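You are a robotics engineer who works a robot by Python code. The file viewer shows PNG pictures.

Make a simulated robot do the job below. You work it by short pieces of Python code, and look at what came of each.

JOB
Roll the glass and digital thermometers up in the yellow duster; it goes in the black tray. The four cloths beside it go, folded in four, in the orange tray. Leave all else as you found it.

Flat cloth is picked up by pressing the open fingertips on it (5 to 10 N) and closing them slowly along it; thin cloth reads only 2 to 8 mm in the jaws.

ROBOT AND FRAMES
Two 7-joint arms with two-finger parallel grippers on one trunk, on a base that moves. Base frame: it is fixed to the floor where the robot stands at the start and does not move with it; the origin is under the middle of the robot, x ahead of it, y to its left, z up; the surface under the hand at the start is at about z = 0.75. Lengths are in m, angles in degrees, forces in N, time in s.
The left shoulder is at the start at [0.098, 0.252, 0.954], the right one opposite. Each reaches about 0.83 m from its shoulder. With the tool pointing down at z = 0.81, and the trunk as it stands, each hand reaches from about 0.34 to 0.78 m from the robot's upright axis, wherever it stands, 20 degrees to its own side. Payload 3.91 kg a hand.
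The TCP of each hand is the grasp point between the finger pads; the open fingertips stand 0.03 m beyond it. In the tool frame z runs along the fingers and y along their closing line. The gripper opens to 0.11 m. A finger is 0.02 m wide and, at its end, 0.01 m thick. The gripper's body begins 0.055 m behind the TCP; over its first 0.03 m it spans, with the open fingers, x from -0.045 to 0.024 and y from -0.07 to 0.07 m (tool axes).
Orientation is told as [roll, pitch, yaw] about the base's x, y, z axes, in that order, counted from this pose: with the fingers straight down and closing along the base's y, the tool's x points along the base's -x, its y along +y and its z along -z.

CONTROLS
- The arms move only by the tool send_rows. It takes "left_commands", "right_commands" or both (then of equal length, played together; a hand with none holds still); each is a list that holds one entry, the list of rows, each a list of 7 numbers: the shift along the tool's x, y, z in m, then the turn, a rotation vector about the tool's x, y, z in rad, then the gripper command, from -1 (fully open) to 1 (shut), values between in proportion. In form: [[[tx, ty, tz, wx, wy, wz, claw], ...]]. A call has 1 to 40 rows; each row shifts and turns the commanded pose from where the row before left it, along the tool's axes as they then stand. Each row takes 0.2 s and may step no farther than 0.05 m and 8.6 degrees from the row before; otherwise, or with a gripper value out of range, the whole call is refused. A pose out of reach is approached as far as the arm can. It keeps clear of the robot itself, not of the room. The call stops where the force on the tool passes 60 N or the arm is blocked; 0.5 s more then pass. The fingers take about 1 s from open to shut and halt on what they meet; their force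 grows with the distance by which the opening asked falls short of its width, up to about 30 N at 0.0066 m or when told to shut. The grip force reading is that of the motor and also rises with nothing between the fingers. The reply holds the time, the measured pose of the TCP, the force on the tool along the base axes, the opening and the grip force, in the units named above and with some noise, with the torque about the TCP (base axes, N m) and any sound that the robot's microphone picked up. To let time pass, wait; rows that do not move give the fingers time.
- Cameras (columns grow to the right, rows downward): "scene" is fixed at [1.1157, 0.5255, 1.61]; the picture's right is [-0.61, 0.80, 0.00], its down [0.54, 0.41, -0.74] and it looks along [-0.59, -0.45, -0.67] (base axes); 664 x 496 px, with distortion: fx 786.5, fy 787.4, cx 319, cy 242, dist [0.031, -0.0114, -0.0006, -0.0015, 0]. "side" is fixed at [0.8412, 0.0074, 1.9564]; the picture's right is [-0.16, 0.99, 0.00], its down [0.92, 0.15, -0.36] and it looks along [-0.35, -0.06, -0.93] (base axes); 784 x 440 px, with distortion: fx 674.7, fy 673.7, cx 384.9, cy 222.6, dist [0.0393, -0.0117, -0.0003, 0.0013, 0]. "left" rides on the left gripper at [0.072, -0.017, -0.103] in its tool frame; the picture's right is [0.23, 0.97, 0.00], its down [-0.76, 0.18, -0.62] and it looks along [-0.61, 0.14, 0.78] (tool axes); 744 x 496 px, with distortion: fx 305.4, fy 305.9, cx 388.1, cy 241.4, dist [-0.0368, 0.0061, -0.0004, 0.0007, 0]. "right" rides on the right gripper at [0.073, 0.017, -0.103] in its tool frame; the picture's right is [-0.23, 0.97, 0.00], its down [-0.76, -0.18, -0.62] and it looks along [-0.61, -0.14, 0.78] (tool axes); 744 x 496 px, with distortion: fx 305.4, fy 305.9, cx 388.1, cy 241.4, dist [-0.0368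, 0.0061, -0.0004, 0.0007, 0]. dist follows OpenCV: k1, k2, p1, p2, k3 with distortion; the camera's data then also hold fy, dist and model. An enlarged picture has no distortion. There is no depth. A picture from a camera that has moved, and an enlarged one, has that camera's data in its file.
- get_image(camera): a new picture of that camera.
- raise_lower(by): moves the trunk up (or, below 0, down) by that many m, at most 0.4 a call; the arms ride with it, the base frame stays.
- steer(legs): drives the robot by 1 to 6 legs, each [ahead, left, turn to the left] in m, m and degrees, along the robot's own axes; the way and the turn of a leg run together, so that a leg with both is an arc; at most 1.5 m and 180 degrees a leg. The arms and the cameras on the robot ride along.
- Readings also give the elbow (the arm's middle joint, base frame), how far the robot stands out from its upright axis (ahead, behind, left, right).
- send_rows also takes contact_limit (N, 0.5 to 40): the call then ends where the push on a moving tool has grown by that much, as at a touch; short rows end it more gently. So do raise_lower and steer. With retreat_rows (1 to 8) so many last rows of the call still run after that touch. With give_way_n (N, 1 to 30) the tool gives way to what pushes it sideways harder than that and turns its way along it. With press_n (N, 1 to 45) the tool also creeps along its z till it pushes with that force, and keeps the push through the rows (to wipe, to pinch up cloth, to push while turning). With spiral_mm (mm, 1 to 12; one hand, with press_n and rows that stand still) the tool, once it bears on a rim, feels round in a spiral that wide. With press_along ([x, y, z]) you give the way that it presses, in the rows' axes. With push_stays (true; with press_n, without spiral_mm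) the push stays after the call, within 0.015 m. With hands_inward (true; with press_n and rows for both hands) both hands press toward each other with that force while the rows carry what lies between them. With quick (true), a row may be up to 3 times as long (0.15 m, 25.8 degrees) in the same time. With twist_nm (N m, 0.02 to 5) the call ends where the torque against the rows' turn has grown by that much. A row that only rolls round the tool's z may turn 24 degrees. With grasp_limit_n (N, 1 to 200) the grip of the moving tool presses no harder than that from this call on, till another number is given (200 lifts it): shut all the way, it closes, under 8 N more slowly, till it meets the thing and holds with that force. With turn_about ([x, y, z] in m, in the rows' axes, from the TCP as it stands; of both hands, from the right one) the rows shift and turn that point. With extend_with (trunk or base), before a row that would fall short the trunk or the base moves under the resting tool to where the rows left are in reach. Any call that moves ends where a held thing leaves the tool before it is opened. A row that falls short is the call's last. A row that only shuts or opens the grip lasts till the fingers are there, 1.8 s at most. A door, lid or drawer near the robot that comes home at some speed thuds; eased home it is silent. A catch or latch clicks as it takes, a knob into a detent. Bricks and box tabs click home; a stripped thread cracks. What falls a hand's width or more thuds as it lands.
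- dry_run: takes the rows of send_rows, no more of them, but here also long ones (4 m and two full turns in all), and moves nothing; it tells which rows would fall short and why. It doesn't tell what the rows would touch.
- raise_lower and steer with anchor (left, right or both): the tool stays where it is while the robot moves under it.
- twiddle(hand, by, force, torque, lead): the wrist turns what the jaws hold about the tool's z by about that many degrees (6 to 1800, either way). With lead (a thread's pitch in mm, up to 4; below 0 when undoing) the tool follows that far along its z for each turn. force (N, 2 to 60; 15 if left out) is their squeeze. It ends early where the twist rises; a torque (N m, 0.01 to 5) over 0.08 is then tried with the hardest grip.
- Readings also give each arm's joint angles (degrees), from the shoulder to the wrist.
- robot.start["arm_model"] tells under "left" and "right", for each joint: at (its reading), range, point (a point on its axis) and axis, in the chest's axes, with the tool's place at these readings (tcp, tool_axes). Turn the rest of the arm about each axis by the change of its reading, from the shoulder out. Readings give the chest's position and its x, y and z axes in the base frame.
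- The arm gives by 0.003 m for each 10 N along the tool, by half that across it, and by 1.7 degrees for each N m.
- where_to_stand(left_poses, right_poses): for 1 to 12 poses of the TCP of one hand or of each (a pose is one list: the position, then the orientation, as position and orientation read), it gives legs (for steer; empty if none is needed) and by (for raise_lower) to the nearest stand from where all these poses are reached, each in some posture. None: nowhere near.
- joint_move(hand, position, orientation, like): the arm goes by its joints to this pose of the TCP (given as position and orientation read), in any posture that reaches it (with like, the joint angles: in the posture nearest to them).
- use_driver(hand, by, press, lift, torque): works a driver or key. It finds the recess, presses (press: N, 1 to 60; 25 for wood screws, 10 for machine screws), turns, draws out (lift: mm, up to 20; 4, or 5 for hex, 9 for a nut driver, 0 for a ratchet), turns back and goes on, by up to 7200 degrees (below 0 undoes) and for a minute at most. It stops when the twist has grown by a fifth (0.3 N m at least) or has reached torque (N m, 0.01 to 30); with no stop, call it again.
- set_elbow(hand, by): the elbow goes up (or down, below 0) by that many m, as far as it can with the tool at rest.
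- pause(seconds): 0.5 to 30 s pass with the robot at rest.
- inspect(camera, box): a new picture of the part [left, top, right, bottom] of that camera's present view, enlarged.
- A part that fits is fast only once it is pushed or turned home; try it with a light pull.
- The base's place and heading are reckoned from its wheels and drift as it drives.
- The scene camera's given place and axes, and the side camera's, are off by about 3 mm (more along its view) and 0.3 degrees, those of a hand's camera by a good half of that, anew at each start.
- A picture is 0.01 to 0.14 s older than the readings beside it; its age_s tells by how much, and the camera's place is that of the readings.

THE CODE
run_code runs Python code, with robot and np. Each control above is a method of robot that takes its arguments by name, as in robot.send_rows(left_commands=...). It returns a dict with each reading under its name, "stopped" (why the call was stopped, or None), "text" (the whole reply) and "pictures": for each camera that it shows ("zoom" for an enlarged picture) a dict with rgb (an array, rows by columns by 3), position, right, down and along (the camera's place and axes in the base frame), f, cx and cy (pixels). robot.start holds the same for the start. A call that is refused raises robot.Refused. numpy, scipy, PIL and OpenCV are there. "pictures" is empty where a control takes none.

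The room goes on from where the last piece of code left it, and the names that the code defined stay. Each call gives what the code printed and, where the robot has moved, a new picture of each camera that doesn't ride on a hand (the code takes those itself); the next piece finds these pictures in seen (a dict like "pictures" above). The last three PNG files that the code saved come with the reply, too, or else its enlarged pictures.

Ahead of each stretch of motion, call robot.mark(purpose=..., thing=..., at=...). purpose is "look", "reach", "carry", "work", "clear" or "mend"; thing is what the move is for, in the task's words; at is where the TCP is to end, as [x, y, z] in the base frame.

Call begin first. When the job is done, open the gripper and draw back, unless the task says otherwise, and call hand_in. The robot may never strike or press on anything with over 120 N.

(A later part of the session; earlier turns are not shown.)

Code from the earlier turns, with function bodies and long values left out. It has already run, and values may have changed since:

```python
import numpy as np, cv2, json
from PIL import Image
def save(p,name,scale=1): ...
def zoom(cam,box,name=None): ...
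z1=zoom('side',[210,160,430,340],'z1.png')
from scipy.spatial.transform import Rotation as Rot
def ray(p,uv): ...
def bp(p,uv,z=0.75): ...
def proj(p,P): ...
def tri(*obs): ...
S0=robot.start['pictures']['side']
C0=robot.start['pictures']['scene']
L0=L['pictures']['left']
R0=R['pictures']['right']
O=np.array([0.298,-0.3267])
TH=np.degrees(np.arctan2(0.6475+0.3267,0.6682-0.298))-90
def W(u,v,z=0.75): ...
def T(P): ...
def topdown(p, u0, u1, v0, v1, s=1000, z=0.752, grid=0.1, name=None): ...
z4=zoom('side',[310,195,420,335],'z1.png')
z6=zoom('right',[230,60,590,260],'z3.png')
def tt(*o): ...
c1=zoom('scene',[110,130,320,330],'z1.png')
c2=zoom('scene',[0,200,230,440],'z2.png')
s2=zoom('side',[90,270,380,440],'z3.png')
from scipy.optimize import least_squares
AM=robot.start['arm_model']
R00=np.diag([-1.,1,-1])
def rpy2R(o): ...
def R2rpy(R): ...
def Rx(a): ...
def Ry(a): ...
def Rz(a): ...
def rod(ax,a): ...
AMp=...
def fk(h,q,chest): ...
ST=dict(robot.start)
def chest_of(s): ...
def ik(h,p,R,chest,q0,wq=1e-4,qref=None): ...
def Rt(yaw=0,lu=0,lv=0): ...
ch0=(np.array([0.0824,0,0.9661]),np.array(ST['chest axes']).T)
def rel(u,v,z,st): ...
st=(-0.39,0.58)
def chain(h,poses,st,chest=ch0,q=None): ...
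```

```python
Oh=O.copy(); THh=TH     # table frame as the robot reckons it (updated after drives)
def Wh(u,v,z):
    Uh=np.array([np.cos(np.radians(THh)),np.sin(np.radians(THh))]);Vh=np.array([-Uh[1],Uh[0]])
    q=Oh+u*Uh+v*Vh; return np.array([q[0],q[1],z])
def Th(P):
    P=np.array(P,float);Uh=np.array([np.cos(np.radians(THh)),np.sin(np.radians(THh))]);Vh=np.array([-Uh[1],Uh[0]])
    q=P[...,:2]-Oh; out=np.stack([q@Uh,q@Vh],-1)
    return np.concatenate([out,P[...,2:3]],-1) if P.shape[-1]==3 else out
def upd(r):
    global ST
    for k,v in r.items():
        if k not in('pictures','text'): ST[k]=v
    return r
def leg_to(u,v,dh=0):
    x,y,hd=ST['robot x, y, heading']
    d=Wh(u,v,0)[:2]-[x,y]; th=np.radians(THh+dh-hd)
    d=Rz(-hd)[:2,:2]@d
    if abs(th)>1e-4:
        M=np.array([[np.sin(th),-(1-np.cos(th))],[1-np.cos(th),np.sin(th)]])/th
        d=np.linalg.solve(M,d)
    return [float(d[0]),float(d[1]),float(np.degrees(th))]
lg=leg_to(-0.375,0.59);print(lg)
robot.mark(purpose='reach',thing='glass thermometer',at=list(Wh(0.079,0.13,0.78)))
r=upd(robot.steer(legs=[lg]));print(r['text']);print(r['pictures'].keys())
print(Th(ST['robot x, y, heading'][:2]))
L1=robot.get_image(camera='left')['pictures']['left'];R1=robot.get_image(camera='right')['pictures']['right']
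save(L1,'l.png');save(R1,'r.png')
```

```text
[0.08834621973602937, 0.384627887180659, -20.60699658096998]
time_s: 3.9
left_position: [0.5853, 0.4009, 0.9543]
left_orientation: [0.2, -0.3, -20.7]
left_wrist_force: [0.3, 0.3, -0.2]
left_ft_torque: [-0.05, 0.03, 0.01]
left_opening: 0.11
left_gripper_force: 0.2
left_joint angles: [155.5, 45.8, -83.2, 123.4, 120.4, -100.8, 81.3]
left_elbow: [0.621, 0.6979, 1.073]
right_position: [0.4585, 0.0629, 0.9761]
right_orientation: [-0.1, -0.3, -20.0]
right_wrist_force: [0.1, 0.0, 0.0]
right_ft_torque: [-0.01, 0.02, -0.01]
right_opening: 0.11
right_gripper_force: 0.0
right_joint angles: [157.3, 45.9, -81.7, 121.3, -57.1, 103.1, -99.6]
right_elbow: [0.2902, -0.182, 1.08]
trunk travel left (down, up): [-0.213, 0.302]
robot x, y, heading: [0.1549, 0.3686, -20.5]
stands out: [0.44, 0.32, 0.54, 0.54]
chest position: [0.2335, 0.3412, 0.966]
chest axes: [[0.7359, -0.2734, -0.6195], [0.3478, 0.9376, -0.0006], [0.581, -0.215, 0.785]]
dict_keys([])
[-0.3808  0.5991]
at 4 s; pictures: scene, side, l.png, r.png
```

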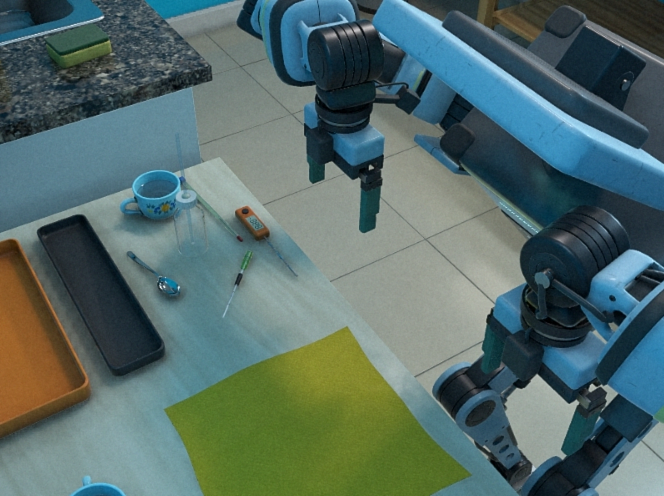

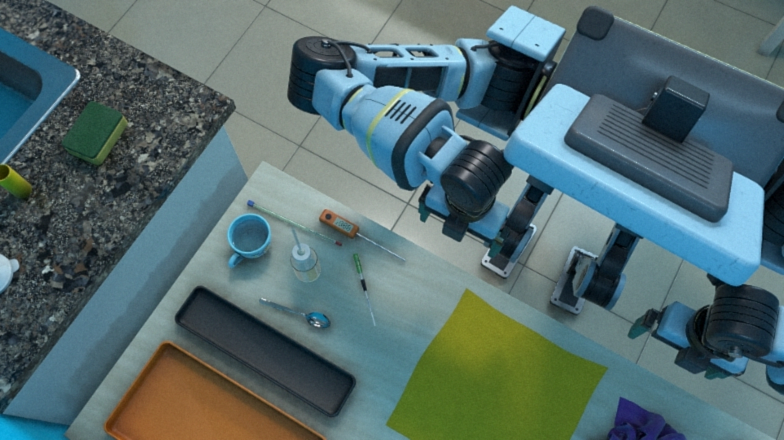

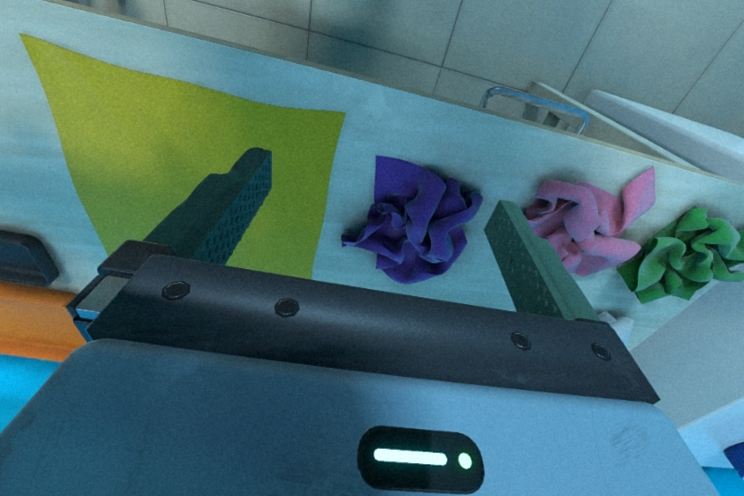

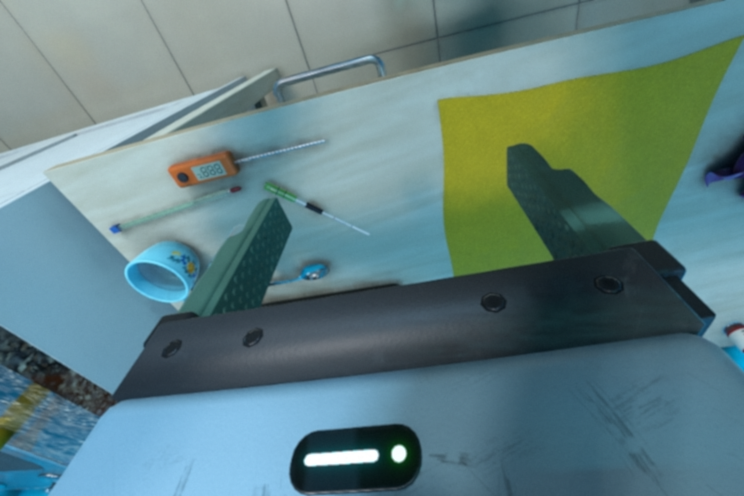

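```python
def topdown(p,u0,u1,v0,v1,s=1000,z=0.752,grid=0.1,name=None,hand=None,gamma=1):
    if hand is None: hand=not (np.allclose(p['position'],S0['position']) or np.allclose(p['position'],C0['position']))
    o,th=p.get('frame',(Oh,THh)) if hand else (O,TH)
    Uh=np.array([np.cos(np.radians(th)),np.sin(np.radians(th))]);Vh=np.array([-Uh[1],Uh[0]])
    us=np.arange(u0,u1-1e-9,1/s);vs=np.arange(v0,v1-1e-9,1/s)
    VV,UU=np.meshgrid(vs,us)
    XY=o+UU[...,None]*Uh+VV[...,None]*Vh
    P=np.concatenate([XY,np.full(UU.shape+(1,),z)],-1).reshape(-1,3)
    uv=np.nan_to_num(proj(p,P),nan=-1e4)
    if 'dist' in p:
        d=P-p['position']; rr=np.hypot(d@p['right'],d@p['down'])/np.maximum(d@p['along'],1e-6)
        uv[rr>1.8]=-1e4
    uv=np.clip(uv,-1e4,1e4).reshape(UU.shape+(2,)).astype(np.float32)
    im=cv2.remap(p['rgb'],uv[...,0],uv[...,1],cv2.INTER_CUBIC)
    if gamma!=1: im=(255*(im/255.)**gamma).astype(np.uint8)
    if grid:
        ov=im.copy()
        for u in np.arange(np.ceil(u0/grid-1e-6)*grid,u1,grid):
            y=int(round((u-u0)*s));cv2.line(ov,(0,y),(im.shape[1],y),(255,255,255),1)
        for v in np.arange(np.ceil(v0/grid-1e-6)*grid,v1,grid):
            x=int(round((v-v0)*s));cv2.line(ov,(x,0),(x,im.shape[0]),(255,255,255),1)
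        im=cv2.addWeighted(ov,0.25,im,0.75,0)
        for u in np.arange(np.ceil(u0/grid-1e-6)*grid,u1,grid):
            y=int(round((u-u0)*s));cv2.putText(im,'u%.2f'%u,(2,y-2),0,0.4,(255,255,0),1)
        for v in np.arange(np.ceil(v0/grid-1e-6)*grid,v1,grid):
            x=int(round((v-v0)*s));cv2.putText(im,'%.2f'%v,(x+2,12),0,0.4,(255,255,0),1)
    if name: Image.fromarray(im).save(name)
    return im
topdown(L1,-0.05,0.4,0.4,1.5,s=1100,name='a.png',z=0.755)
zr=zoom('right',[90,110,400,310],'z1.png')
zl=zoom('left',[330,130,744,360],'z2.png')
print('now  ',Th(bp(R1,[(45,172),(439,99),(326,141),(369,234)],0.752)))
print('start',Th(bp(R0,[(207,24),(669,129),(562,125),(521,228)],0.752)))
print('now L',Th(bp(L1,[(20,34),(345,112)],0.752)),'start L',Th(bp(L0,[(297,176),(481,280)],0.752)))
print('counter',tt((seen['side'],(234,100)),(seen['scene'],(211,70))))
```

```text
now   [[0.0034 0.0009 0.752 ]
 [0.0271 0.4711 0.752 ]
 [0.0439 0.3458 0.752 ]
 [0.1775 0.3598 0.752 ]]
start [[-0.0016  0.0001  0.752 ]
 [ 0.0236  0.4749  0.752 ]
 [ 0.038   0.3558  0.752 ]
 [ 0.1738  0.3675  0.752 ]]
now L [[0.0271 0.4615 0.752 ]
 [0.0306 0.7452 0.752 ]] start L [[0.0291 0.4665 0.752 ]
 [0.036  0.7532 0.752 ]]
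counter (array([-0.0251, -0.048 ,  0.9029]), [0.0032, 0.0032])
at 4 s; pictures: a.png, z1.png, z2.png
```

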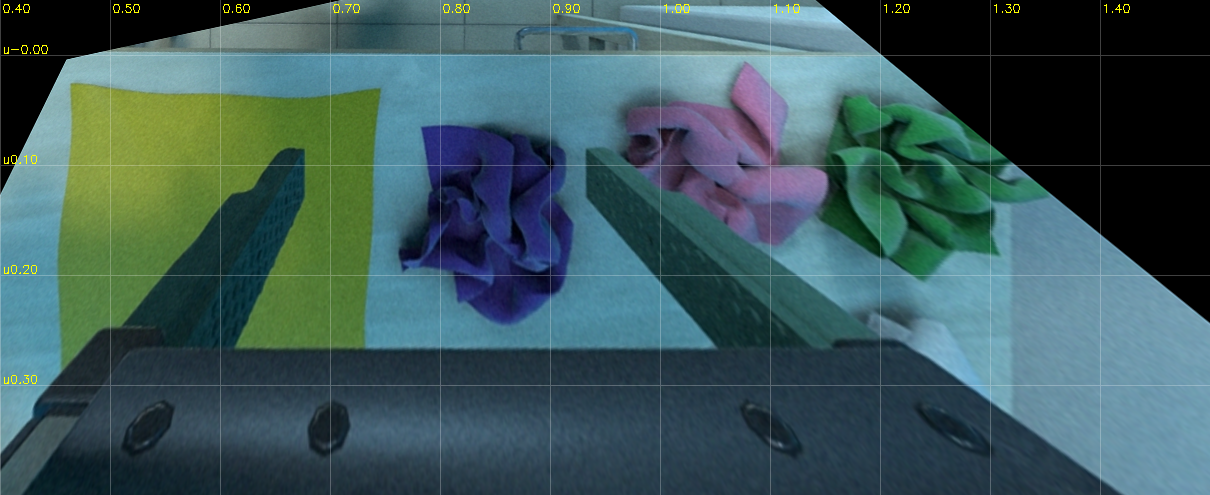

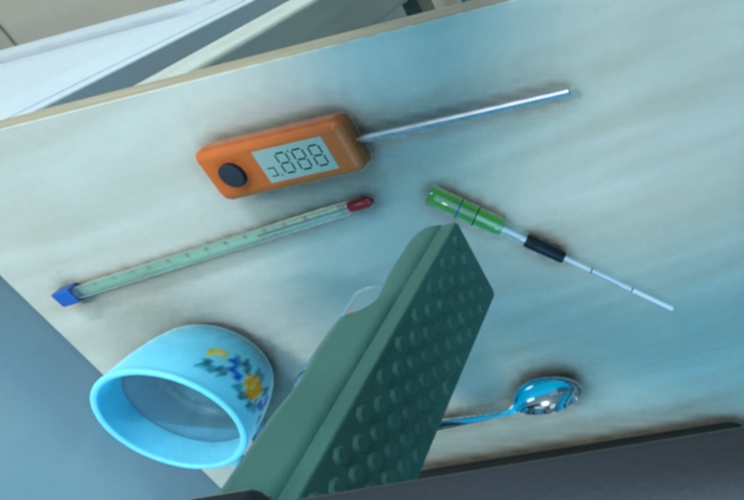

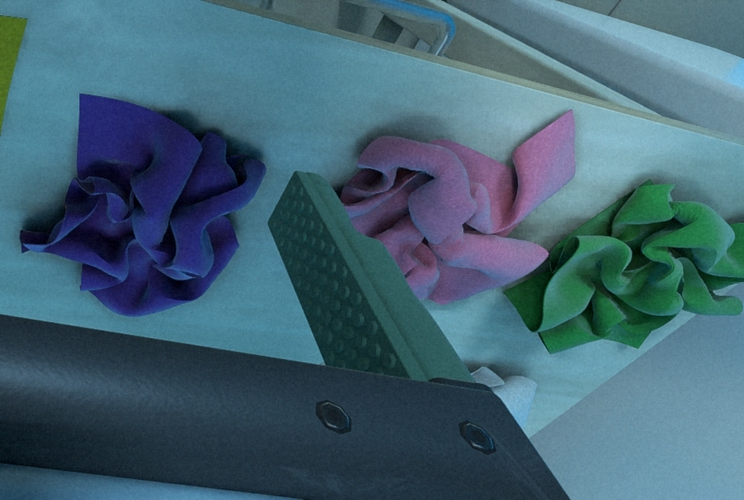

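```python
from scipy.spatial.transform import Slerp
HS=('left','right')
def cur(h):
    return Th(ST[h+'_position']), Rz(-THh)@rpy2R(ST[h+'_orientation'])
GRIP={'left':0.11,'right':0.11}
def claw(o): return float(np.clip(1-2*o/0.11,-1,1))
def wp(u,v,z,yaw=0,lu=0,lv=0,o=None): return (np.array([u,v,z],float),Rt(yaw,lu,lv),o)
def plan(wps,vmax=0.04,wmax=8,smooth=True,ease=2.0,nmin=1):
    # wps: {hand:[(p,R,opening or None),...]} -> {hand:[(p,R,o) per row]}
    hs=list(wps);n=len(wps[hs[0]]);full={}
    for h in hs:
        p,R=cur(h);o=GRIP[h];Lw=[(p,R,o)]
        for (p,R,oo) in wps[h]:
            o=o if oo is None else oo;Lw.append((np.array(p,float),R,o))
        full[h]=Lw
    c=[max(max(np.linalg.norm(full[h][i+1][0]-full[h][i][0])/vmax,np.degrees(Rot.from_matrix(full[h][i][1].T@full[h][i+1][1]).magnitude())/wmax,1e-3) for h in hs) for i in range(n)]
    t=np.concatenate([[0],np.cumsum(c)]);Tt=t[-1]
    N=max(nmin,int(np.ceil(Tt+ (ease if Tt>1 else 0))))
    k=np.arange(N)+0.5
    w=np.minimum(1,np.minimum(k,N-k)/max(ease,1e-6)) if ease>0 else np.ones(N)
    s=np.clip(np.cumsum(w)/w.sum()*Tt,0,Tt)
    out={}
    from scipy.interpolate import PchipInterpolator
    for h in hs:
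        P=np.array([x[0] for x in full[h]]);oo=np.interp(s,t,[x[2] for x in full[h]])
        pp=PchipInterpolator(t,P)(s) if (smooth and n>1) else np.stack([np.interp(s,t,P[:,j]) for j in range(3)],1)
        RR=Slerp(t,Rot.from_matrix([x[1] for x in full[h]]))(s).as_matrix()
        out[h]=list(zip(pp,RR,oo))
    # check the step limits
    for h in hs:
        ps=np.array([full[h][0][0]]+[x[0] for x in out[h]])
        if np.linalg.norm(np.diff(ps,axis=0),axis=1).max()>0.0495: return plan(wps,vmax*0.92,wmax,smooth,ease,nmin)
        Rs=[full[h][0][1]]+[x[1] for x in out[h]]
        if max(np.degrees(Rot.from_matrix(a.T@b).magnitude()) for a,b in zip(Rs,Rs[1:]))>8.5: return plan(wps,vmax,wmax*0.92,smooth,ease,nmin)
    return out
def torows(h,seq,start=None):
    p,R=start or cur(h);rows=[]
    for (p2,R2,o) in seq:
        rows.append([*map(float,R.T@(p2-p)),*map(float,Rot.from_matrix(R.T@R2).as_rotvec()),claw(o)]);p,R=p2,R2
    return rows
def brief():
    for h in HS:
        p,R=cur(h)
        print(h[0].upper(),'uvz',p,'rpy',np.round(R2rpy(R),1),'F',ST[h+'_wrist_force'],'open',ST[h+'_opening'],'grip',ST[h+'_gripper_force'],'q',np.round(ST[h+'_joint angles']).astype(int),'elb',np.round(Th(ST[h+'_elbow']),2))
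KNOWN=('time_s','left_','right_','trunk','robot x','stands','chest')
def extra(r):
    e=[l for l in r['text'].split('\n') if not l.startswith(KNOWN)]
    if e or r['stopped']: print('>>',r['stopped'],e)
def run(pl,quiet=False,**kw):
    rows={h:torows(h,pl[h]) for h in pl};N=len(next(iter(rows.values())))
    for i in range(0,N,40):
        r=upd(robot.send_rows(**{h+'_commands':[rows[h][i:i+40]] for h in rows},**kw));extra(r)
        if r['stopped']: break
    for h in pl: GRIP[h]=float(pl[h][-1][2])
    if not quiet: print('rows',N,'t',ST['time_s']);brief()
    return r
def dry(pl):
    rows={h:torows(h,pl[h]) for h in pl}
    N=len(next(iter(rows.values())))
    if N>40:
        idx=np.unique(np.linspace(0,N-1,40).round().astype(int));rows={h:torows(h,[pl[h][i] for i in idx]) for h in pl}
    print('dry',N,robot.dry_run(**{h+'_commands':[rows[h]] for h in rows})['text'])
def boxpts(x0,x1,y0,y1,z0,z1,d=0.01):
    g=np.meshgrid(*[np.linspace(a,b,max(2,int((b-a)/d)+1)) for a,b in((x0,x1),(y0,y1),(z0,z1))]);return np.stack([a.ravel() for a in g],1)
def handpts(h,o):
    cy=-0.017 if h=='left' else 0.017
    a=np.linspace(0,2*np.pi,16,endpoint=False)
    ring=np.array([[0.042*np.cos(t),0.042*np.sin(t),z] for t in a for z in(-0.11,-0.13,-0.15)])
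    hb=max(0.056,o/2+0.016)
    return np.vstack([boxpts(-.01,.01,o/2,o/2+.01,0.0,.03),boxpts(-.01,.01,-o/2-.01,-o/2,0,.03),boxpts(-.01,.01,o/2,o/2+.015,-.055,0),boxpts(-.01,.01,-o/2-.015,-o/2,-.055,0),
      boxpts(-.024,.024,-hb,hb,-.105,-.055),boxpts(-.045,-.024,-.02,.02,-.095,-.055),boxpts(.058,.095,cy-.018,cy+.018,-.128,-.09),ring])
OBS={'straw':(0.143,0.198,0.004,0.978),'cap':(0.144,0.199,0.017,0.865),'bottle':(0.144,0.199,0.026,0.845),'cup':(0.153,0.087,0.041,0.811)}
def dobs(P,rad=0):
    out={}
    for k,(u,v,r_,zt) in OBS.items():
        out[k]=np.hypot(np.maximum(np.hypot(P[:,0]-u,P[:,1]-v)-r_,0),np.maximum(P[:,2]-zt,0))-rad
    out['counter']=np.sqrt(np.maximum(P[:,1]+0.005,0)**2+np.maximum(P[:,2]-0.903,0)**2+np.maximum(-0.03-P[:,0],0)**2)-rad
    return {k:float(v.min()) for k,v in out.items()}
def chestT():
    cp,cR=chest_of(ST);return Th(cp),Rz(-THh)@cR
def armpts(J):
    e,w,s=J[3],J[5],J[1];ts=np.linspace(0,1,12)
    P=[w+(e-w)*t for t in ts]+[e+(s-e)*t for t in ts]
    rad=list(np.interp(ts,[0,0.12,0.3,0.45,0.7,0.9,1],[0.052,0.04,0.065,0.062,0.04,0.055,0.062]))+[0.055]*12
    return np.array(P),np.array(rad)
def check(pl,chest=None,q0=None,show=True):
    res={}
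    for h in pl:
        q=np.array(ST[h+'_joint angles'] if q0 is None else q0[h],float);ch=chest or chestT();m={};ma={};emax=0;zmin=9;qs=[]
        for (p,R,o) in pl[h]:
            P=handpts(h,o)@R.T+p;zmin=min(zmin,P[:,2].min())
            for k,v in dobs(P).items(): m[k]=min(m.get(k,9),v)
            q,e=ik(h,p,R,ch,q);emax=max(emax,e);qs.append(q);_,_,J,_=fk(h,q,ch)
            for k,v in dobs(*armpts(J)).items(): ma[k]=min(ma.get(k,9),v)
        qs=np.array(qs);res[h]=q
        if show: print(h,'hand',{k:round(v,3) for k,v in m.items() if v<0.06},'arm',{k:round(v,3) for k,v in ma.items() if v<0.08},'zmin %.3f ikerr %.4f'%(zmin,emax),'qmin',qs.min(0).round(),'qmax',qs.max(0).round())
    if len(pl)==2:
        from scipy.spatial import cKDTree
        d=min(cKDTree(handpts('left',a[2])@a[1].T+a[0]).query(handpts('right',b[2])@b[1].T+b[0])[0].min() for a,b in zip(pl['left'],pl['right']))
        if show: print('hand-hand %.3f'%d)
    return res
def pic(h):
    p=robot.get_image(camera=h)['pictures'][h];p['frame']=(Oh.copy(),THh);return p
def zoom(cam,box,name=None):
    p=robot.inspect(camera=cam,box=[int(round(b)) for b in box])['pictures']['zoom']
    if cam in HS: p['frame']=(Oh.copy(),THh)
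    if name: save(p,name)
    return p
print('glass ends',Th(bp(zr,[(66,295),(372,202)],0.754)),'dig',Th(bp(zr,[(232,174)],0.769)))
pl=plan({'right':[wp(0.03,0.21,0.94,-70,o=0.04),wp(0.078,0.13,0.86,-85.6,o=0.028)]})
check(pl);dry(pl)
```

```text
glass ends [[0.0936 0.0246 0.754 ]
 [0.0761 0.2258 0.754 ]] dig [[0.0417 0.1777 0.769 ]]
right hand {'straw': 0.03, 'cap': 0.048, 'bottle': 0.043, 'cup': 0.028} arm {'straw': 0.063} zmin 0.830 ikerr 0.0000 qmin [ 153.   47. -101.  107.  -82.  102.  -98.] qmax [161.  82. -82. 123. -57. 111. -65.]
dry 14 every row is in reach
at 4 s; pictures: scene, side
```

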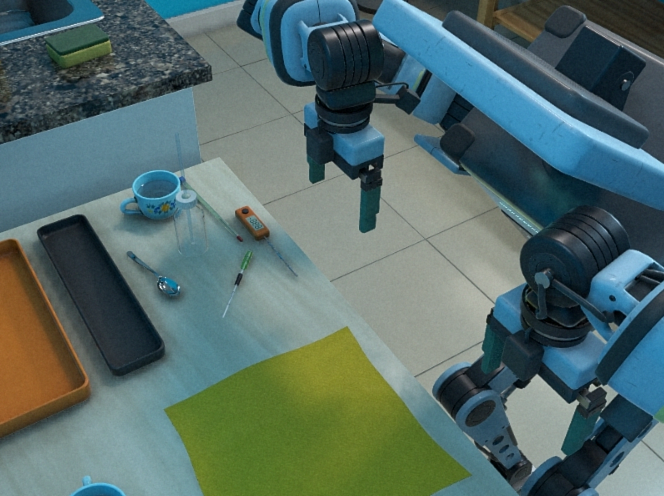

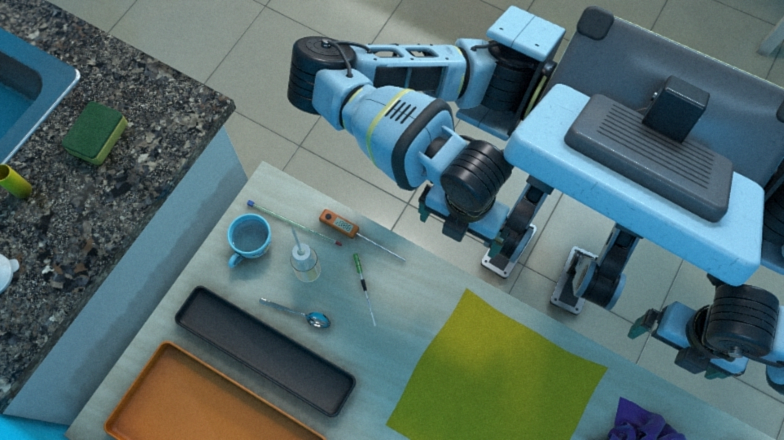

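```python
Oh=Wh(0.005,-0.005,0)[:2]; THh+=0.5
robot.mark(purpose='reach',thing='glass thermometer',at=list(Wh(0.079,0.128,0.782)))
pl=plan({'right':[wp(0.025,0.21,0.94,-70,o=0.04),wp(0.077,0.128,0.85,-85.6,o=0.028)]})
run(pl)
R2=pic('right');save(R2,'r.png')
topdown(R2,0.0,0.2,0.0,0.26,s=3000,grid=0.02,name='a.png',z=0.754)
sz=zoom('scene',[110,40,330,280],'z1.png')
```

```text
>> None ["right joints allow a turn about the tool's z of: [240.0, -100.0]"]
rows 15 t 7.4
L uvz [0.0113 0.7866 0.9547] rpy [ 0.2 -0.4 -0.3] F [0.1, 0.2, 0.0] open 0.11 grip 0.0 q [ 156   46  -83  123  120 -101   81] elb [-0.06  1.08  1.07]
R uvz [0.077  0.1271 0.8497] rpy [ -0.1   0.3 -85.3] F [-0.1, 0.1, 0.1] open 0.0286 grip 0.0 q [144  82 -92 106 -84 102 -70] elb [-0.21  0.03  0.97]
at 7 s; pictures: scene, side, r.png, a.png, z1.png
```

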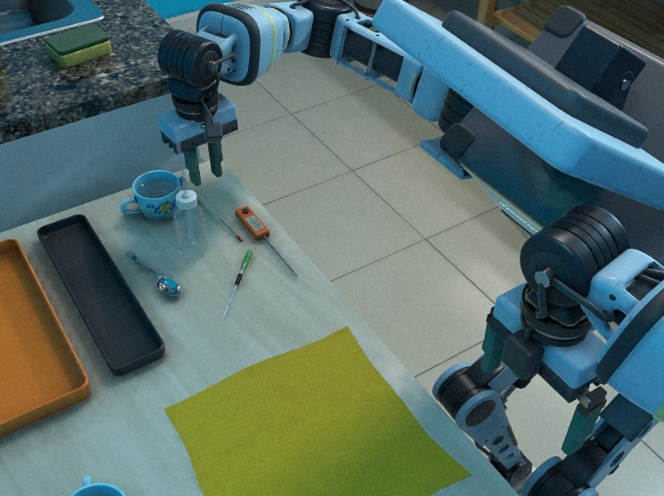

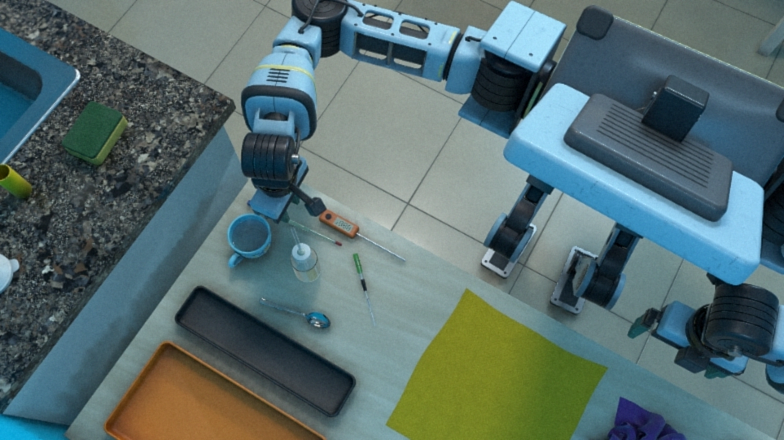

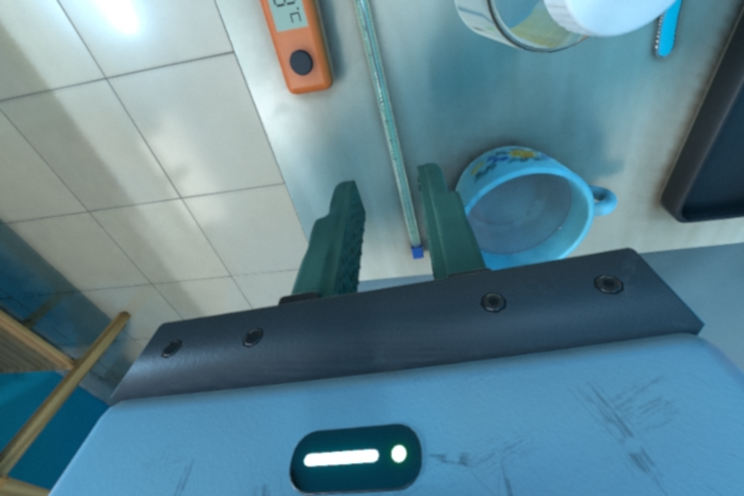

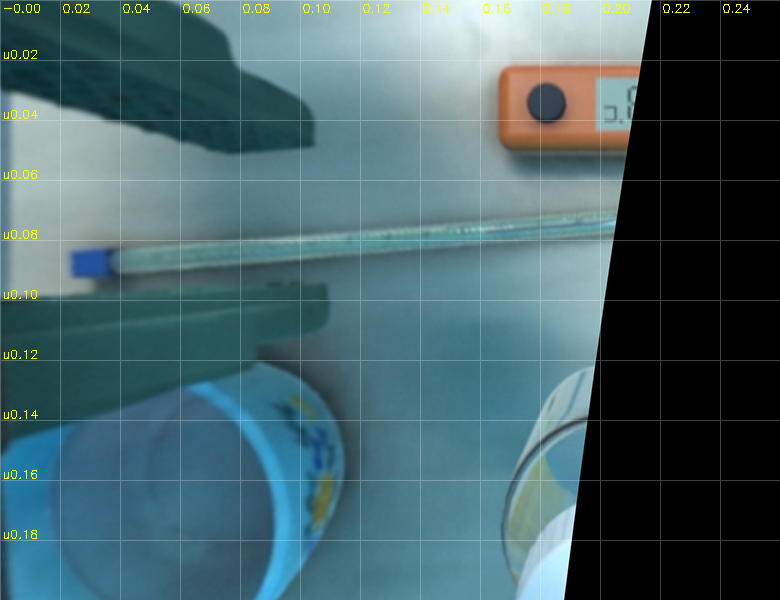

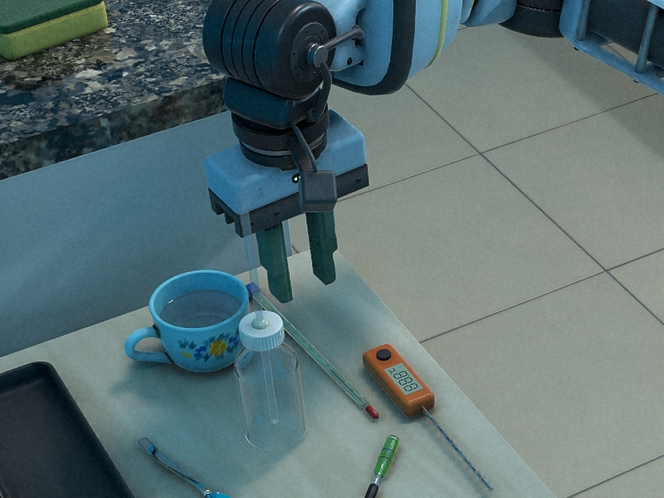

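```python
run(plan({'right':[wp(0.0793,0.128,0.792,-85.5)]},vmax=0.025),quiet=True)
r=run(plan({'right':[wp(0.0793,0.128,0.772,-85.5)]},vmax=0.0025,ease=0),contact_limit=2.5)
```

```text
>> None ["right joints allow a turn about the tool's z of: [240.0, -100.0]"]
>> stopped in row 5 (right hand): the force on the tool changed by as much as was asked; the commanded pose now lies on the row's line, as far along as the tool got ["right joints allow a turn about the tool's z of: [240.0, -100.0]", "stopped in row 5 (right hand): the force on the tool changed by as much as was asked; the commanded pose now lies on the row's line, as far along as the tool got"]
rows 9 t 10.3
L uvz [0.0113 0.7866 0.9546] rpy [ 0.2 -0.4 -0.3] F [0.2, 0.2, 0.1] open 0.11 grip 0.1 q [ 156   46  -83  123  120 -101   81] elb [-0.06  1.08  1.07]
R uvz [0.079  0.1282 0.7843] rpy [  0.1  -0.2 -85.6] F [-0.2, 0.2, 0.3] open 0.0286 grip 0.0 q [136  83 -95 108 -88  92 -70] elb [-0.21  0.03  0.96]
at 10 s; pictures: scene, side
```

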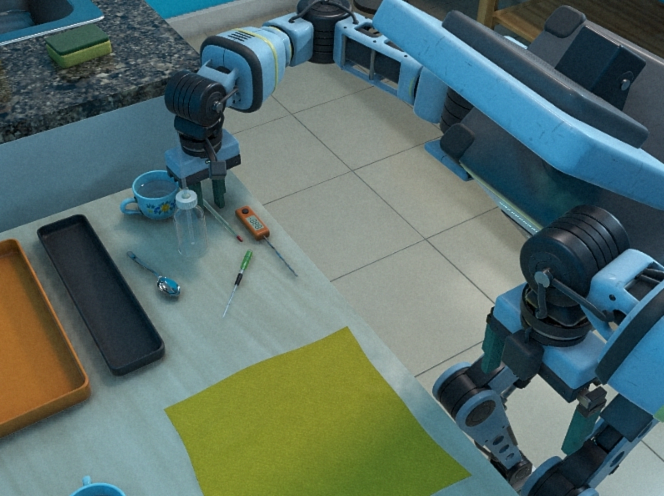

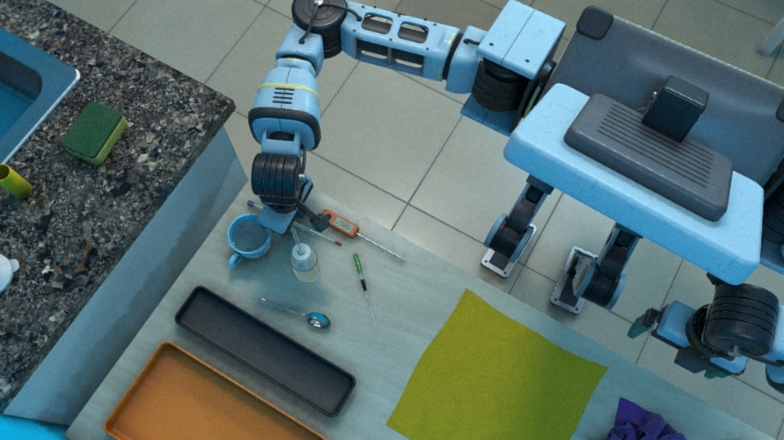

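```python
R3=pic('right')
za=zoom('right',[290,110,490,290],'r.png')
sz=zoom('scene',[160,160,260,250],'z1.png')
print(tri((R2,(418,252)),(R1,(116,229)))[0], Th(tri((R2,(301,62)),(zr,(232,174)))[0]))
```

```text
[ 0.3952 -0.3333  0.7565] [0.0383 0.1834 0.7698]
at 10 s; pictures: r.png, z1.png
```

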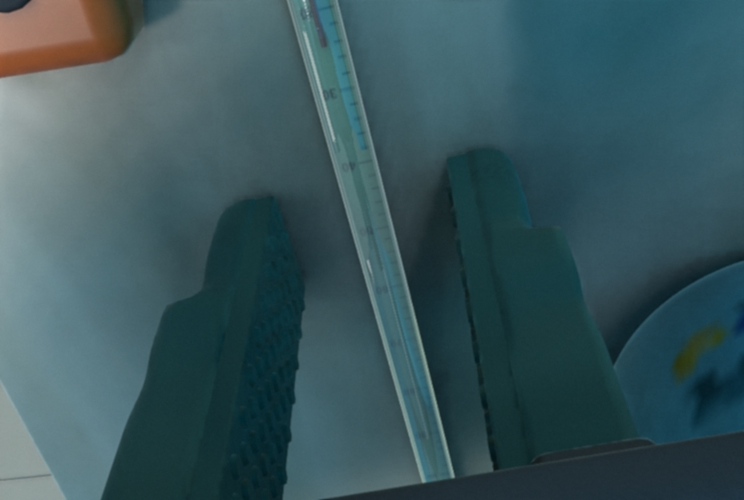

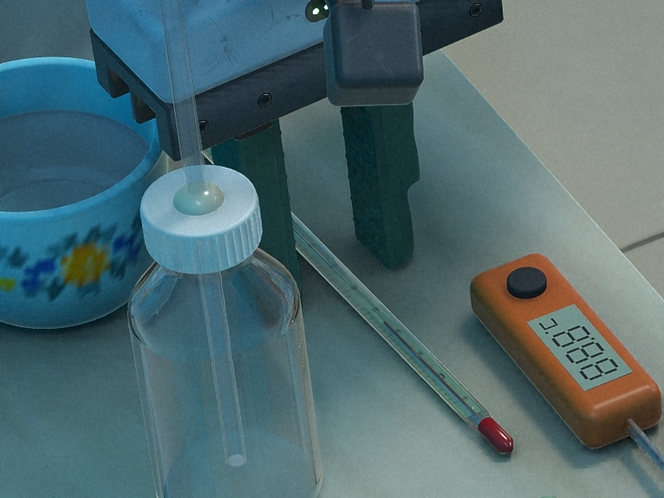

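```python
def extra(r):
    e=[l for l in r['text'].split('\n') if not l.startswith(KNOWN) and 'joints allow a turn' not in l and l!=r['stopped']]
    if e or r['stopped']: print('>>',r['stopped'],e)
def hold(hs,o,n=1,**kw):
    # rows that only work the fingers
    if isinstance(hs,str): hs=[hs]
    oo=o if isinstance(o,dict) else {h:o for h in hs}
    r=upd(robot.send_rows(**{h+'_commands':[[[0,0,0,0,0,0,claw(GRIP[h]+(oo[h]-GRIP[h])*(i+1)/n)] for i in range(n)]] for h in hs},**kw));extra(r)
    for h in hs: GRIP[h]=oo[h]
    return r
hold('right',0.0,1,grasp_limit_n=7);brief()
za=zoom('right',[290,110,490,290],'r.png')
```

```text
L uvz [0.0113 0.7866 0.9547] rpy [ 0.2 -0.4 -0.3] F [0.1, 0.1, 0.1] open 0.11 grip 0.1 q [ 156   46  -83  123  120 -101   81] elb [-0.06  1.08  1.07]
R uvz [0.0791 0.1283 0.7843] rpy [  0.1  -0.2 -85.6] F [-0.1, 0.1, 0.1] open 0.0064 grip 4.7 q [136  83 -95 108 -88  92 -70] elb [-0.21  0.03  0.96]
at 12 s; pictures: scene, side, r.png
```

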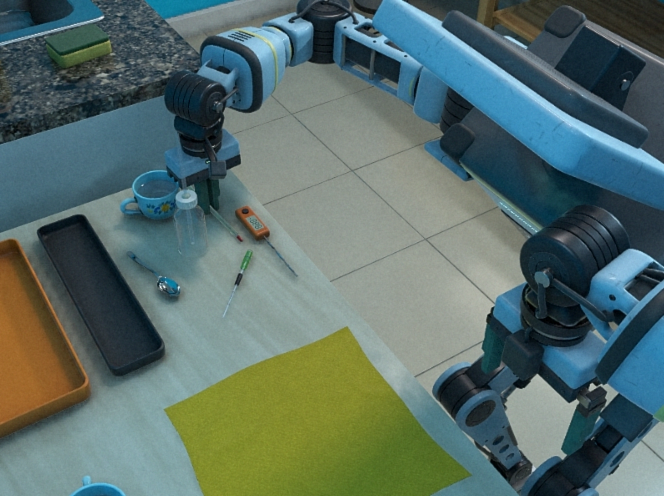

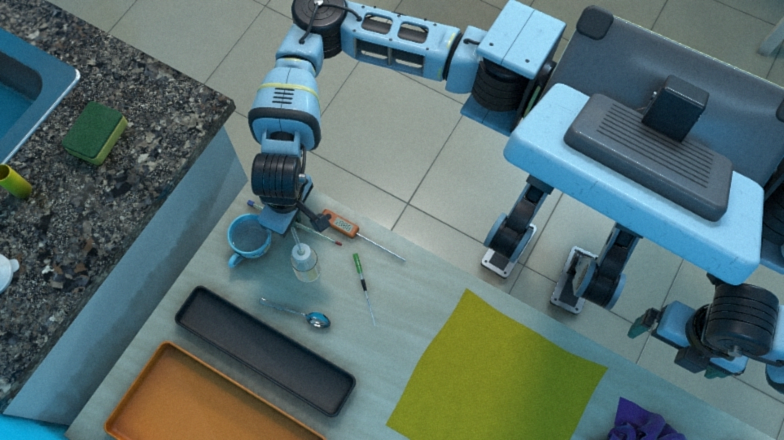

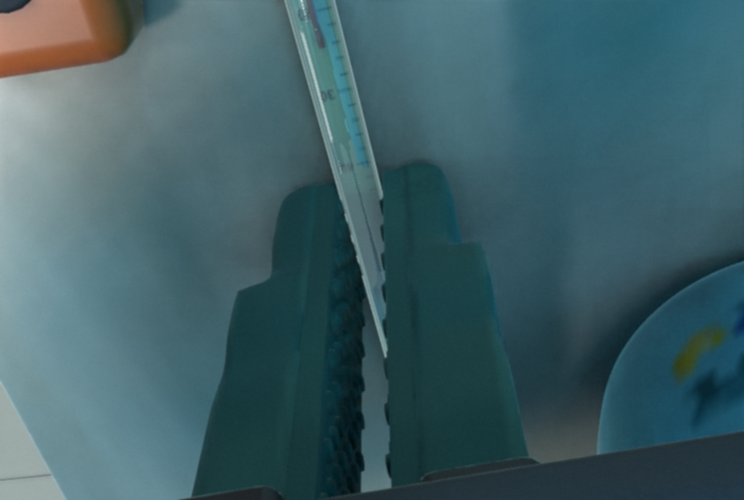

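```python
robot.mark(purpose='carry',thing='glass thermometer',at=list(Wh(0.116,0.604,0.787)))
pl=plan({'right':[wp(0.074,0.128,0.815,-86),wp(0.058,0.2,0.85,-88),wp(0.075,0.42,0.85,-90),wp(0.116,0.604,0.82,-90),wp(0.116,0.604,0.797,-90)]},vmax=0.035)
check(pl)
run(pl)
R4=pic('right');save(R4,'r.png')
topdown(seen['side'],0.0,0.36,0.4,0.8,s=2000,grid=0.05,name='a.png',z=0.756)
```

```text
right hand {'straw': 0.024, 'cap': 0.027, 'bottle': 0.019, 'cup': 0.027} arm {'straw': 0.04, 'counter': 0.055} zmin 0.764 ikerr 0.0000 qmin [136.  14. -94.  96. -88.  87. -70.] qmax [142.  83. -90. 123. -77. 101.  -8.]
rows 18 t 16.1
L uvz [0.0112 0.7865 0.955 ] rpy [ 0.2 -0.4 -0.3] F [0.1, 0.1, 0.0] open 0.11 grip 0.2 q [ 155   46  -83  124  120 -101   81] elb [-0.06  1.08  1.07]
R uvz [0.1166 0.6045 0.797 ] rpy [  0.   -0.2 -89.7] F [-0.2, 0.1, 0.0] open 0.0064 grip 4.3 q [136  14 -94  96 -83  88  -8] elb [0.04 0.31 1.  ]
at 16 s; pictures: scene, side, r.png, a.png
```

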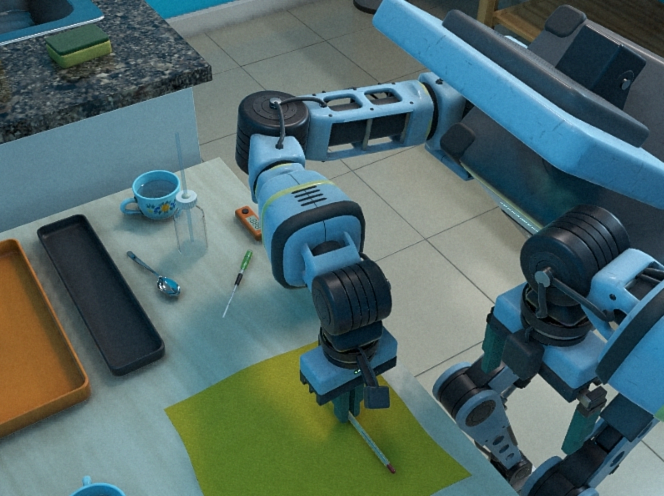

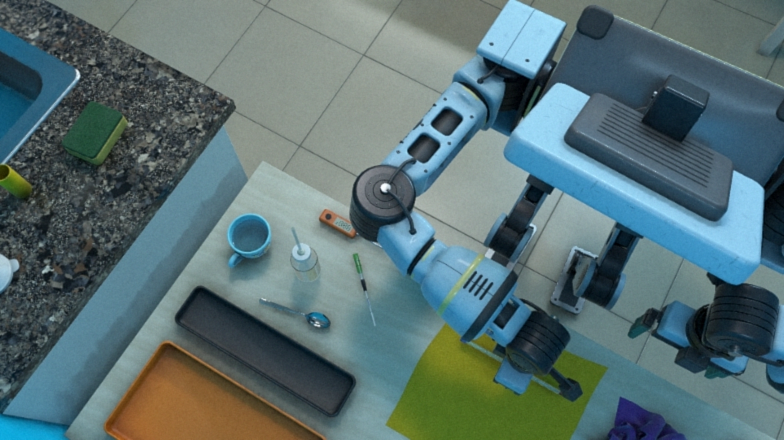

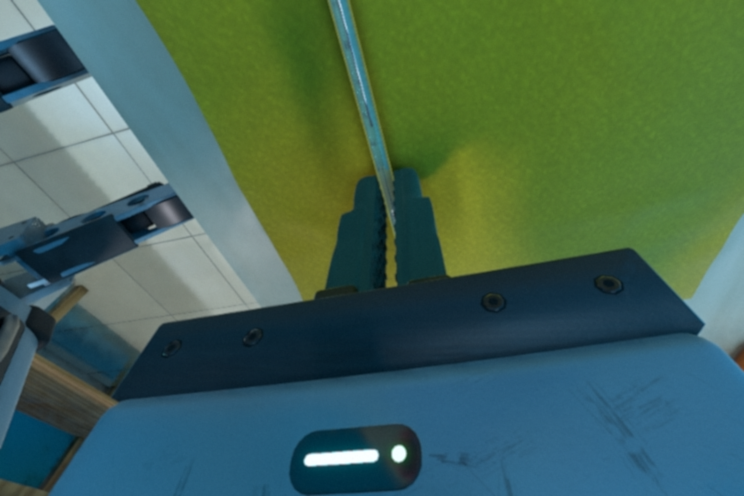

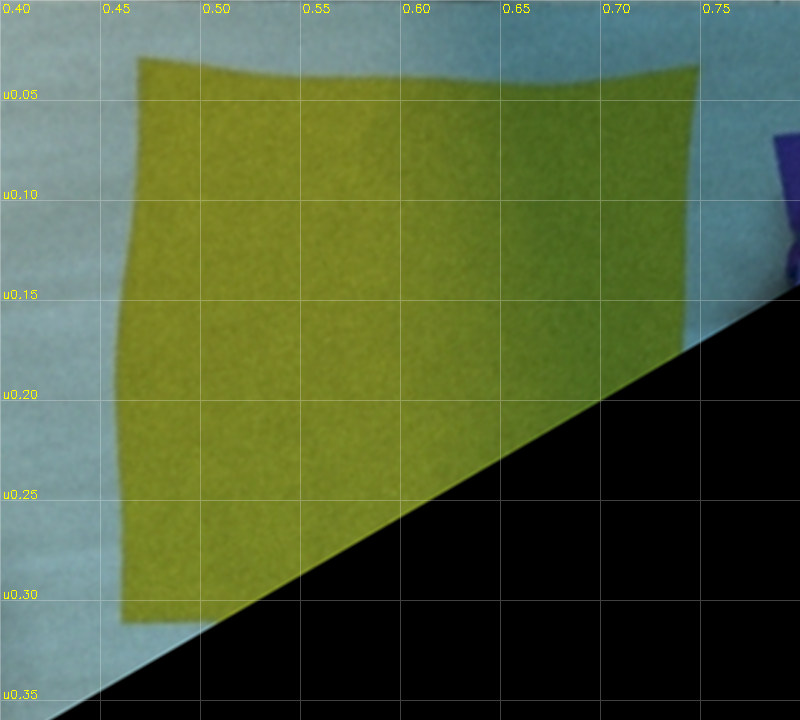

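```python
r=run(plan({'right':[wp(0.116,0.604,0.778,-90)]},vmax=0.002,ease=0),contact_limit=2)
zt=cur('right')[0][2]
robot.mark(purpose='clear',thing='glass thermometer',at=list(Wh(0.11,0.59,0.83)))
p,R=cur('right')
run({'right':[(p+[0,0,0.001],R,0.014),(p+[0,0,0.0015],R,0.022),(p+[0,0,0.002],R,0.024),(p+[0,0,0.006],R,0.024)]},quiet=True)
robot.mark(purpose='reach',thing='digital thermometer',at=list(Wh(0.037,0.218,0.786)))
pl=plan({'right':[wp(0.113,0.595,0.825,-90,o=0.028),wp(0.06,0.40,0.85,-90,o=0.05),wp(0.037,0.218,0.835,-90,o=0.05)]},vmax=0.04)
check(pl);run(pl)
R5=pic('right');save(R5,'r.png')
topdown(R5,-0.02,0.16,0.1,0.32,s=3000,grid=0.02,name='a.png',z=0.768)
```

```text
>> stopped in row 8 (right hand): the force on the tool changed by as much as was asked; the commanded pose now lies on the row's line, as far along as the tool got []
rows 10 t 18.2
L uvz [0.0113 0.7866 0.9546] rpy [ 0.2 -0.4 -0.3] F [0.0, 0.1, 0.1] open 0.11 grip 0.1 q [ 155   46  -83  124  120 -101   81] elb [-0.06  1.08  1.07]
R uvz [0.1156 0.6044 0.7854] rpy [ -0.1  -0.2 -90.2] F [0.0, 0.2, 0.5] open 0.0064 grip 4.8 q [135  14 -94  97 -84  87  -7] elb [0.05 0.31 0.99]
right hand {'straw': 0.046, 'cap': 0.042, 'bottle': 0.042} arm {'straw': 0.062} zmin 0.773 ikerr 0.0000 qmin [136.  15. -93.  97. -83.  88. -47.] qmax [142.  81. -89. 127. -77.  99.  -7.]
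rows 13 t 22.7
L uvz [0.0114 0.7866 0.9547] rpy [ 0.2 -0.4 -0.3] F [0.1, 0.0, 0.1] open 0.11 grip 0.0 q [ 155   46  -83  124  120 -101   81] elb [-0.06  1.08  1.07]
R uvz [0.0374 0.2183 0.8366] rpy [ -0.2  -0.1 -90.1] F [-0.1, 0.1, 0.2] open 0.0493 grip 0.0 q [138  81 -87 124 -82 100 -46] elb [-0.2   0.03  0.97]
at 23 s; pictures: scene, side, r.png, a.png
```

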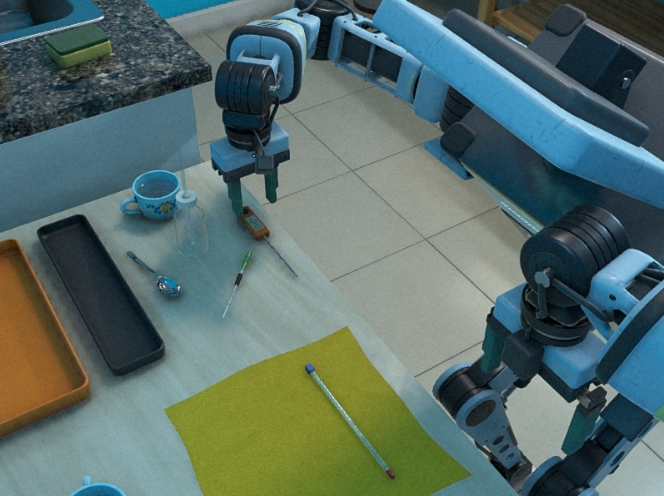

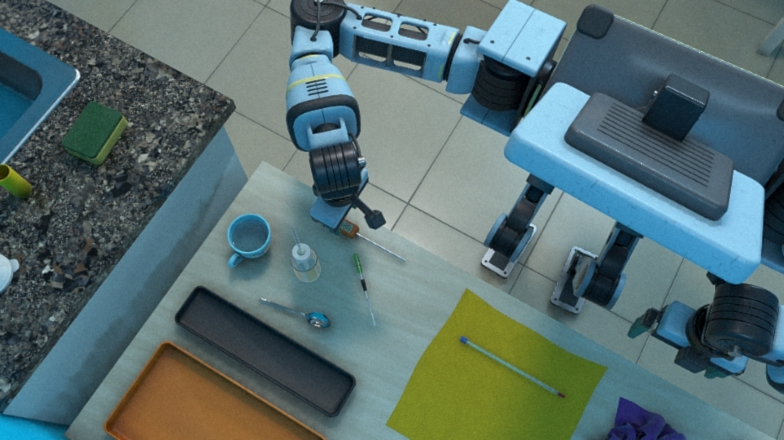

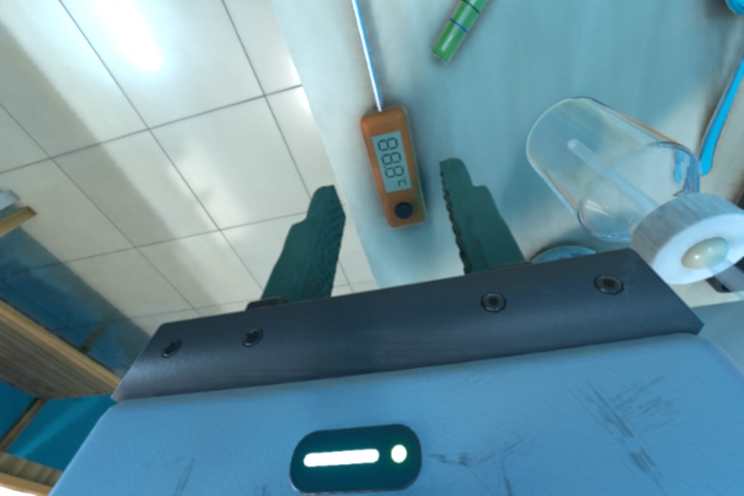

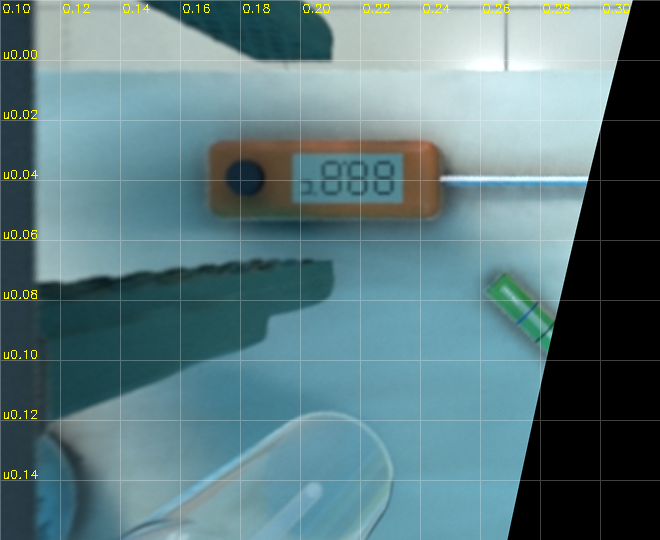

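```python
run(plan({'right':[wp(0.0393,0.218,0.788,-90,o=0.046)]},vmax=0.02),quiet=True)
hold('right',0.0,1,grasp_limit_n=10);brief()
```

```text
L uvz [0.0113 0.7866 0.9547] rpy [ 0.2 -0.4 -0.3] F [0.1, 0.1, 0.0] open 0.11 grip 0.1 q [ 155   46  -83  124  120 -101   81] elb [-0.06  1.08  1.07]
R uvz [0.0394 0.2182 0.7874] rpy [ -0.1  -0.2 -89.7] F [-0.1, 0.0, 0.0] open 0.0266 grip 9.1 q [132  82 -90 125 -87  93 -47] elb [-0.2   0.03  0.96]
at 26 s; pictures: scene, side
```

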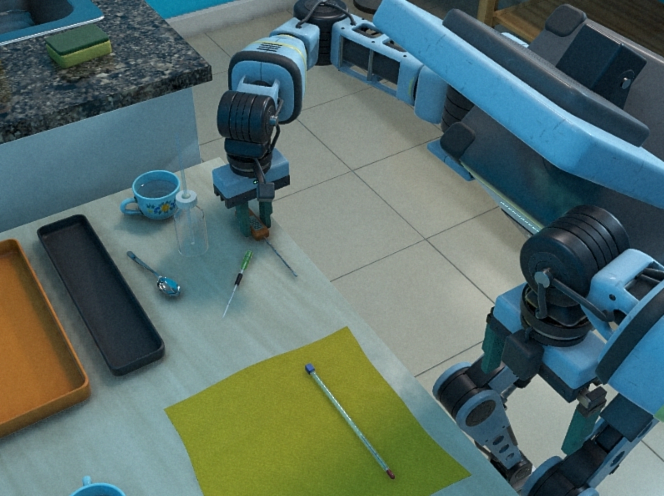

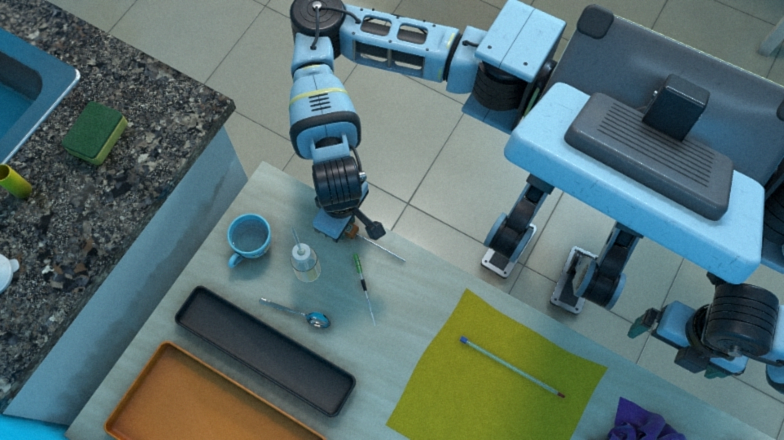

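```python
print('glass',T(bp(seen['side'],[(463,340),(562,395)],0.76)))
robot.mark(purpose='carry',thing='digital thermometer',at=list(Wh(0.146,0.562,0.789)))
pl=plan({'right':[wp(0.04,0.23,0.82,-90),wp(0.085,0.40,0.85,-90),wp(0.146,0.562,0.825,-90),wp(0.146,0.562,0.803,-90)]},vmax=0.035)
check(pl);run(pl)
R6=pic('right');save(R6,'r.png')
topdown(R6,0.0,0.22,0.44,0.68,s=3000,grid=0.02,name='a.png',z=0.759)
```

```text
glass [[0.1176 0.5088 0.76  ]
 [0.1165 0.6996 0.76  ]]
right hand {'straw': 0.043, 'cap': 0.031, 'bottle': 0.023} arm {'straw': 0.05, 'counter': 0.077} zmin 0.767 ikerr 0.0000 qmin [133.  20. -90.  95. -86.  91. -47.] qmax [138.  81. -86. 125. -79.  98. -15.]
rows 14 t 29.2
L uvz [0.0113 0.7866 0.9546] rpy [ 0.2 -0.4 -0.4] F [0.2, 0.2, -0.1] open 0.11 grip 0.0 q [ 155   46  -83  124  120 -101   81] elb [-0.06  1.08  1.07]
R uvz [0.1477 0.5614 0.8042] rpy [  0.    0.1 -90.3] F [-0.1, 0.1, -0.1] open 0.0266 grip 8.6 q [135  20 -92  95 -83  90 -15] elb [0.04 0.27 0.99]
at 29 s; pictures: scene, side, r.png, a.png
```

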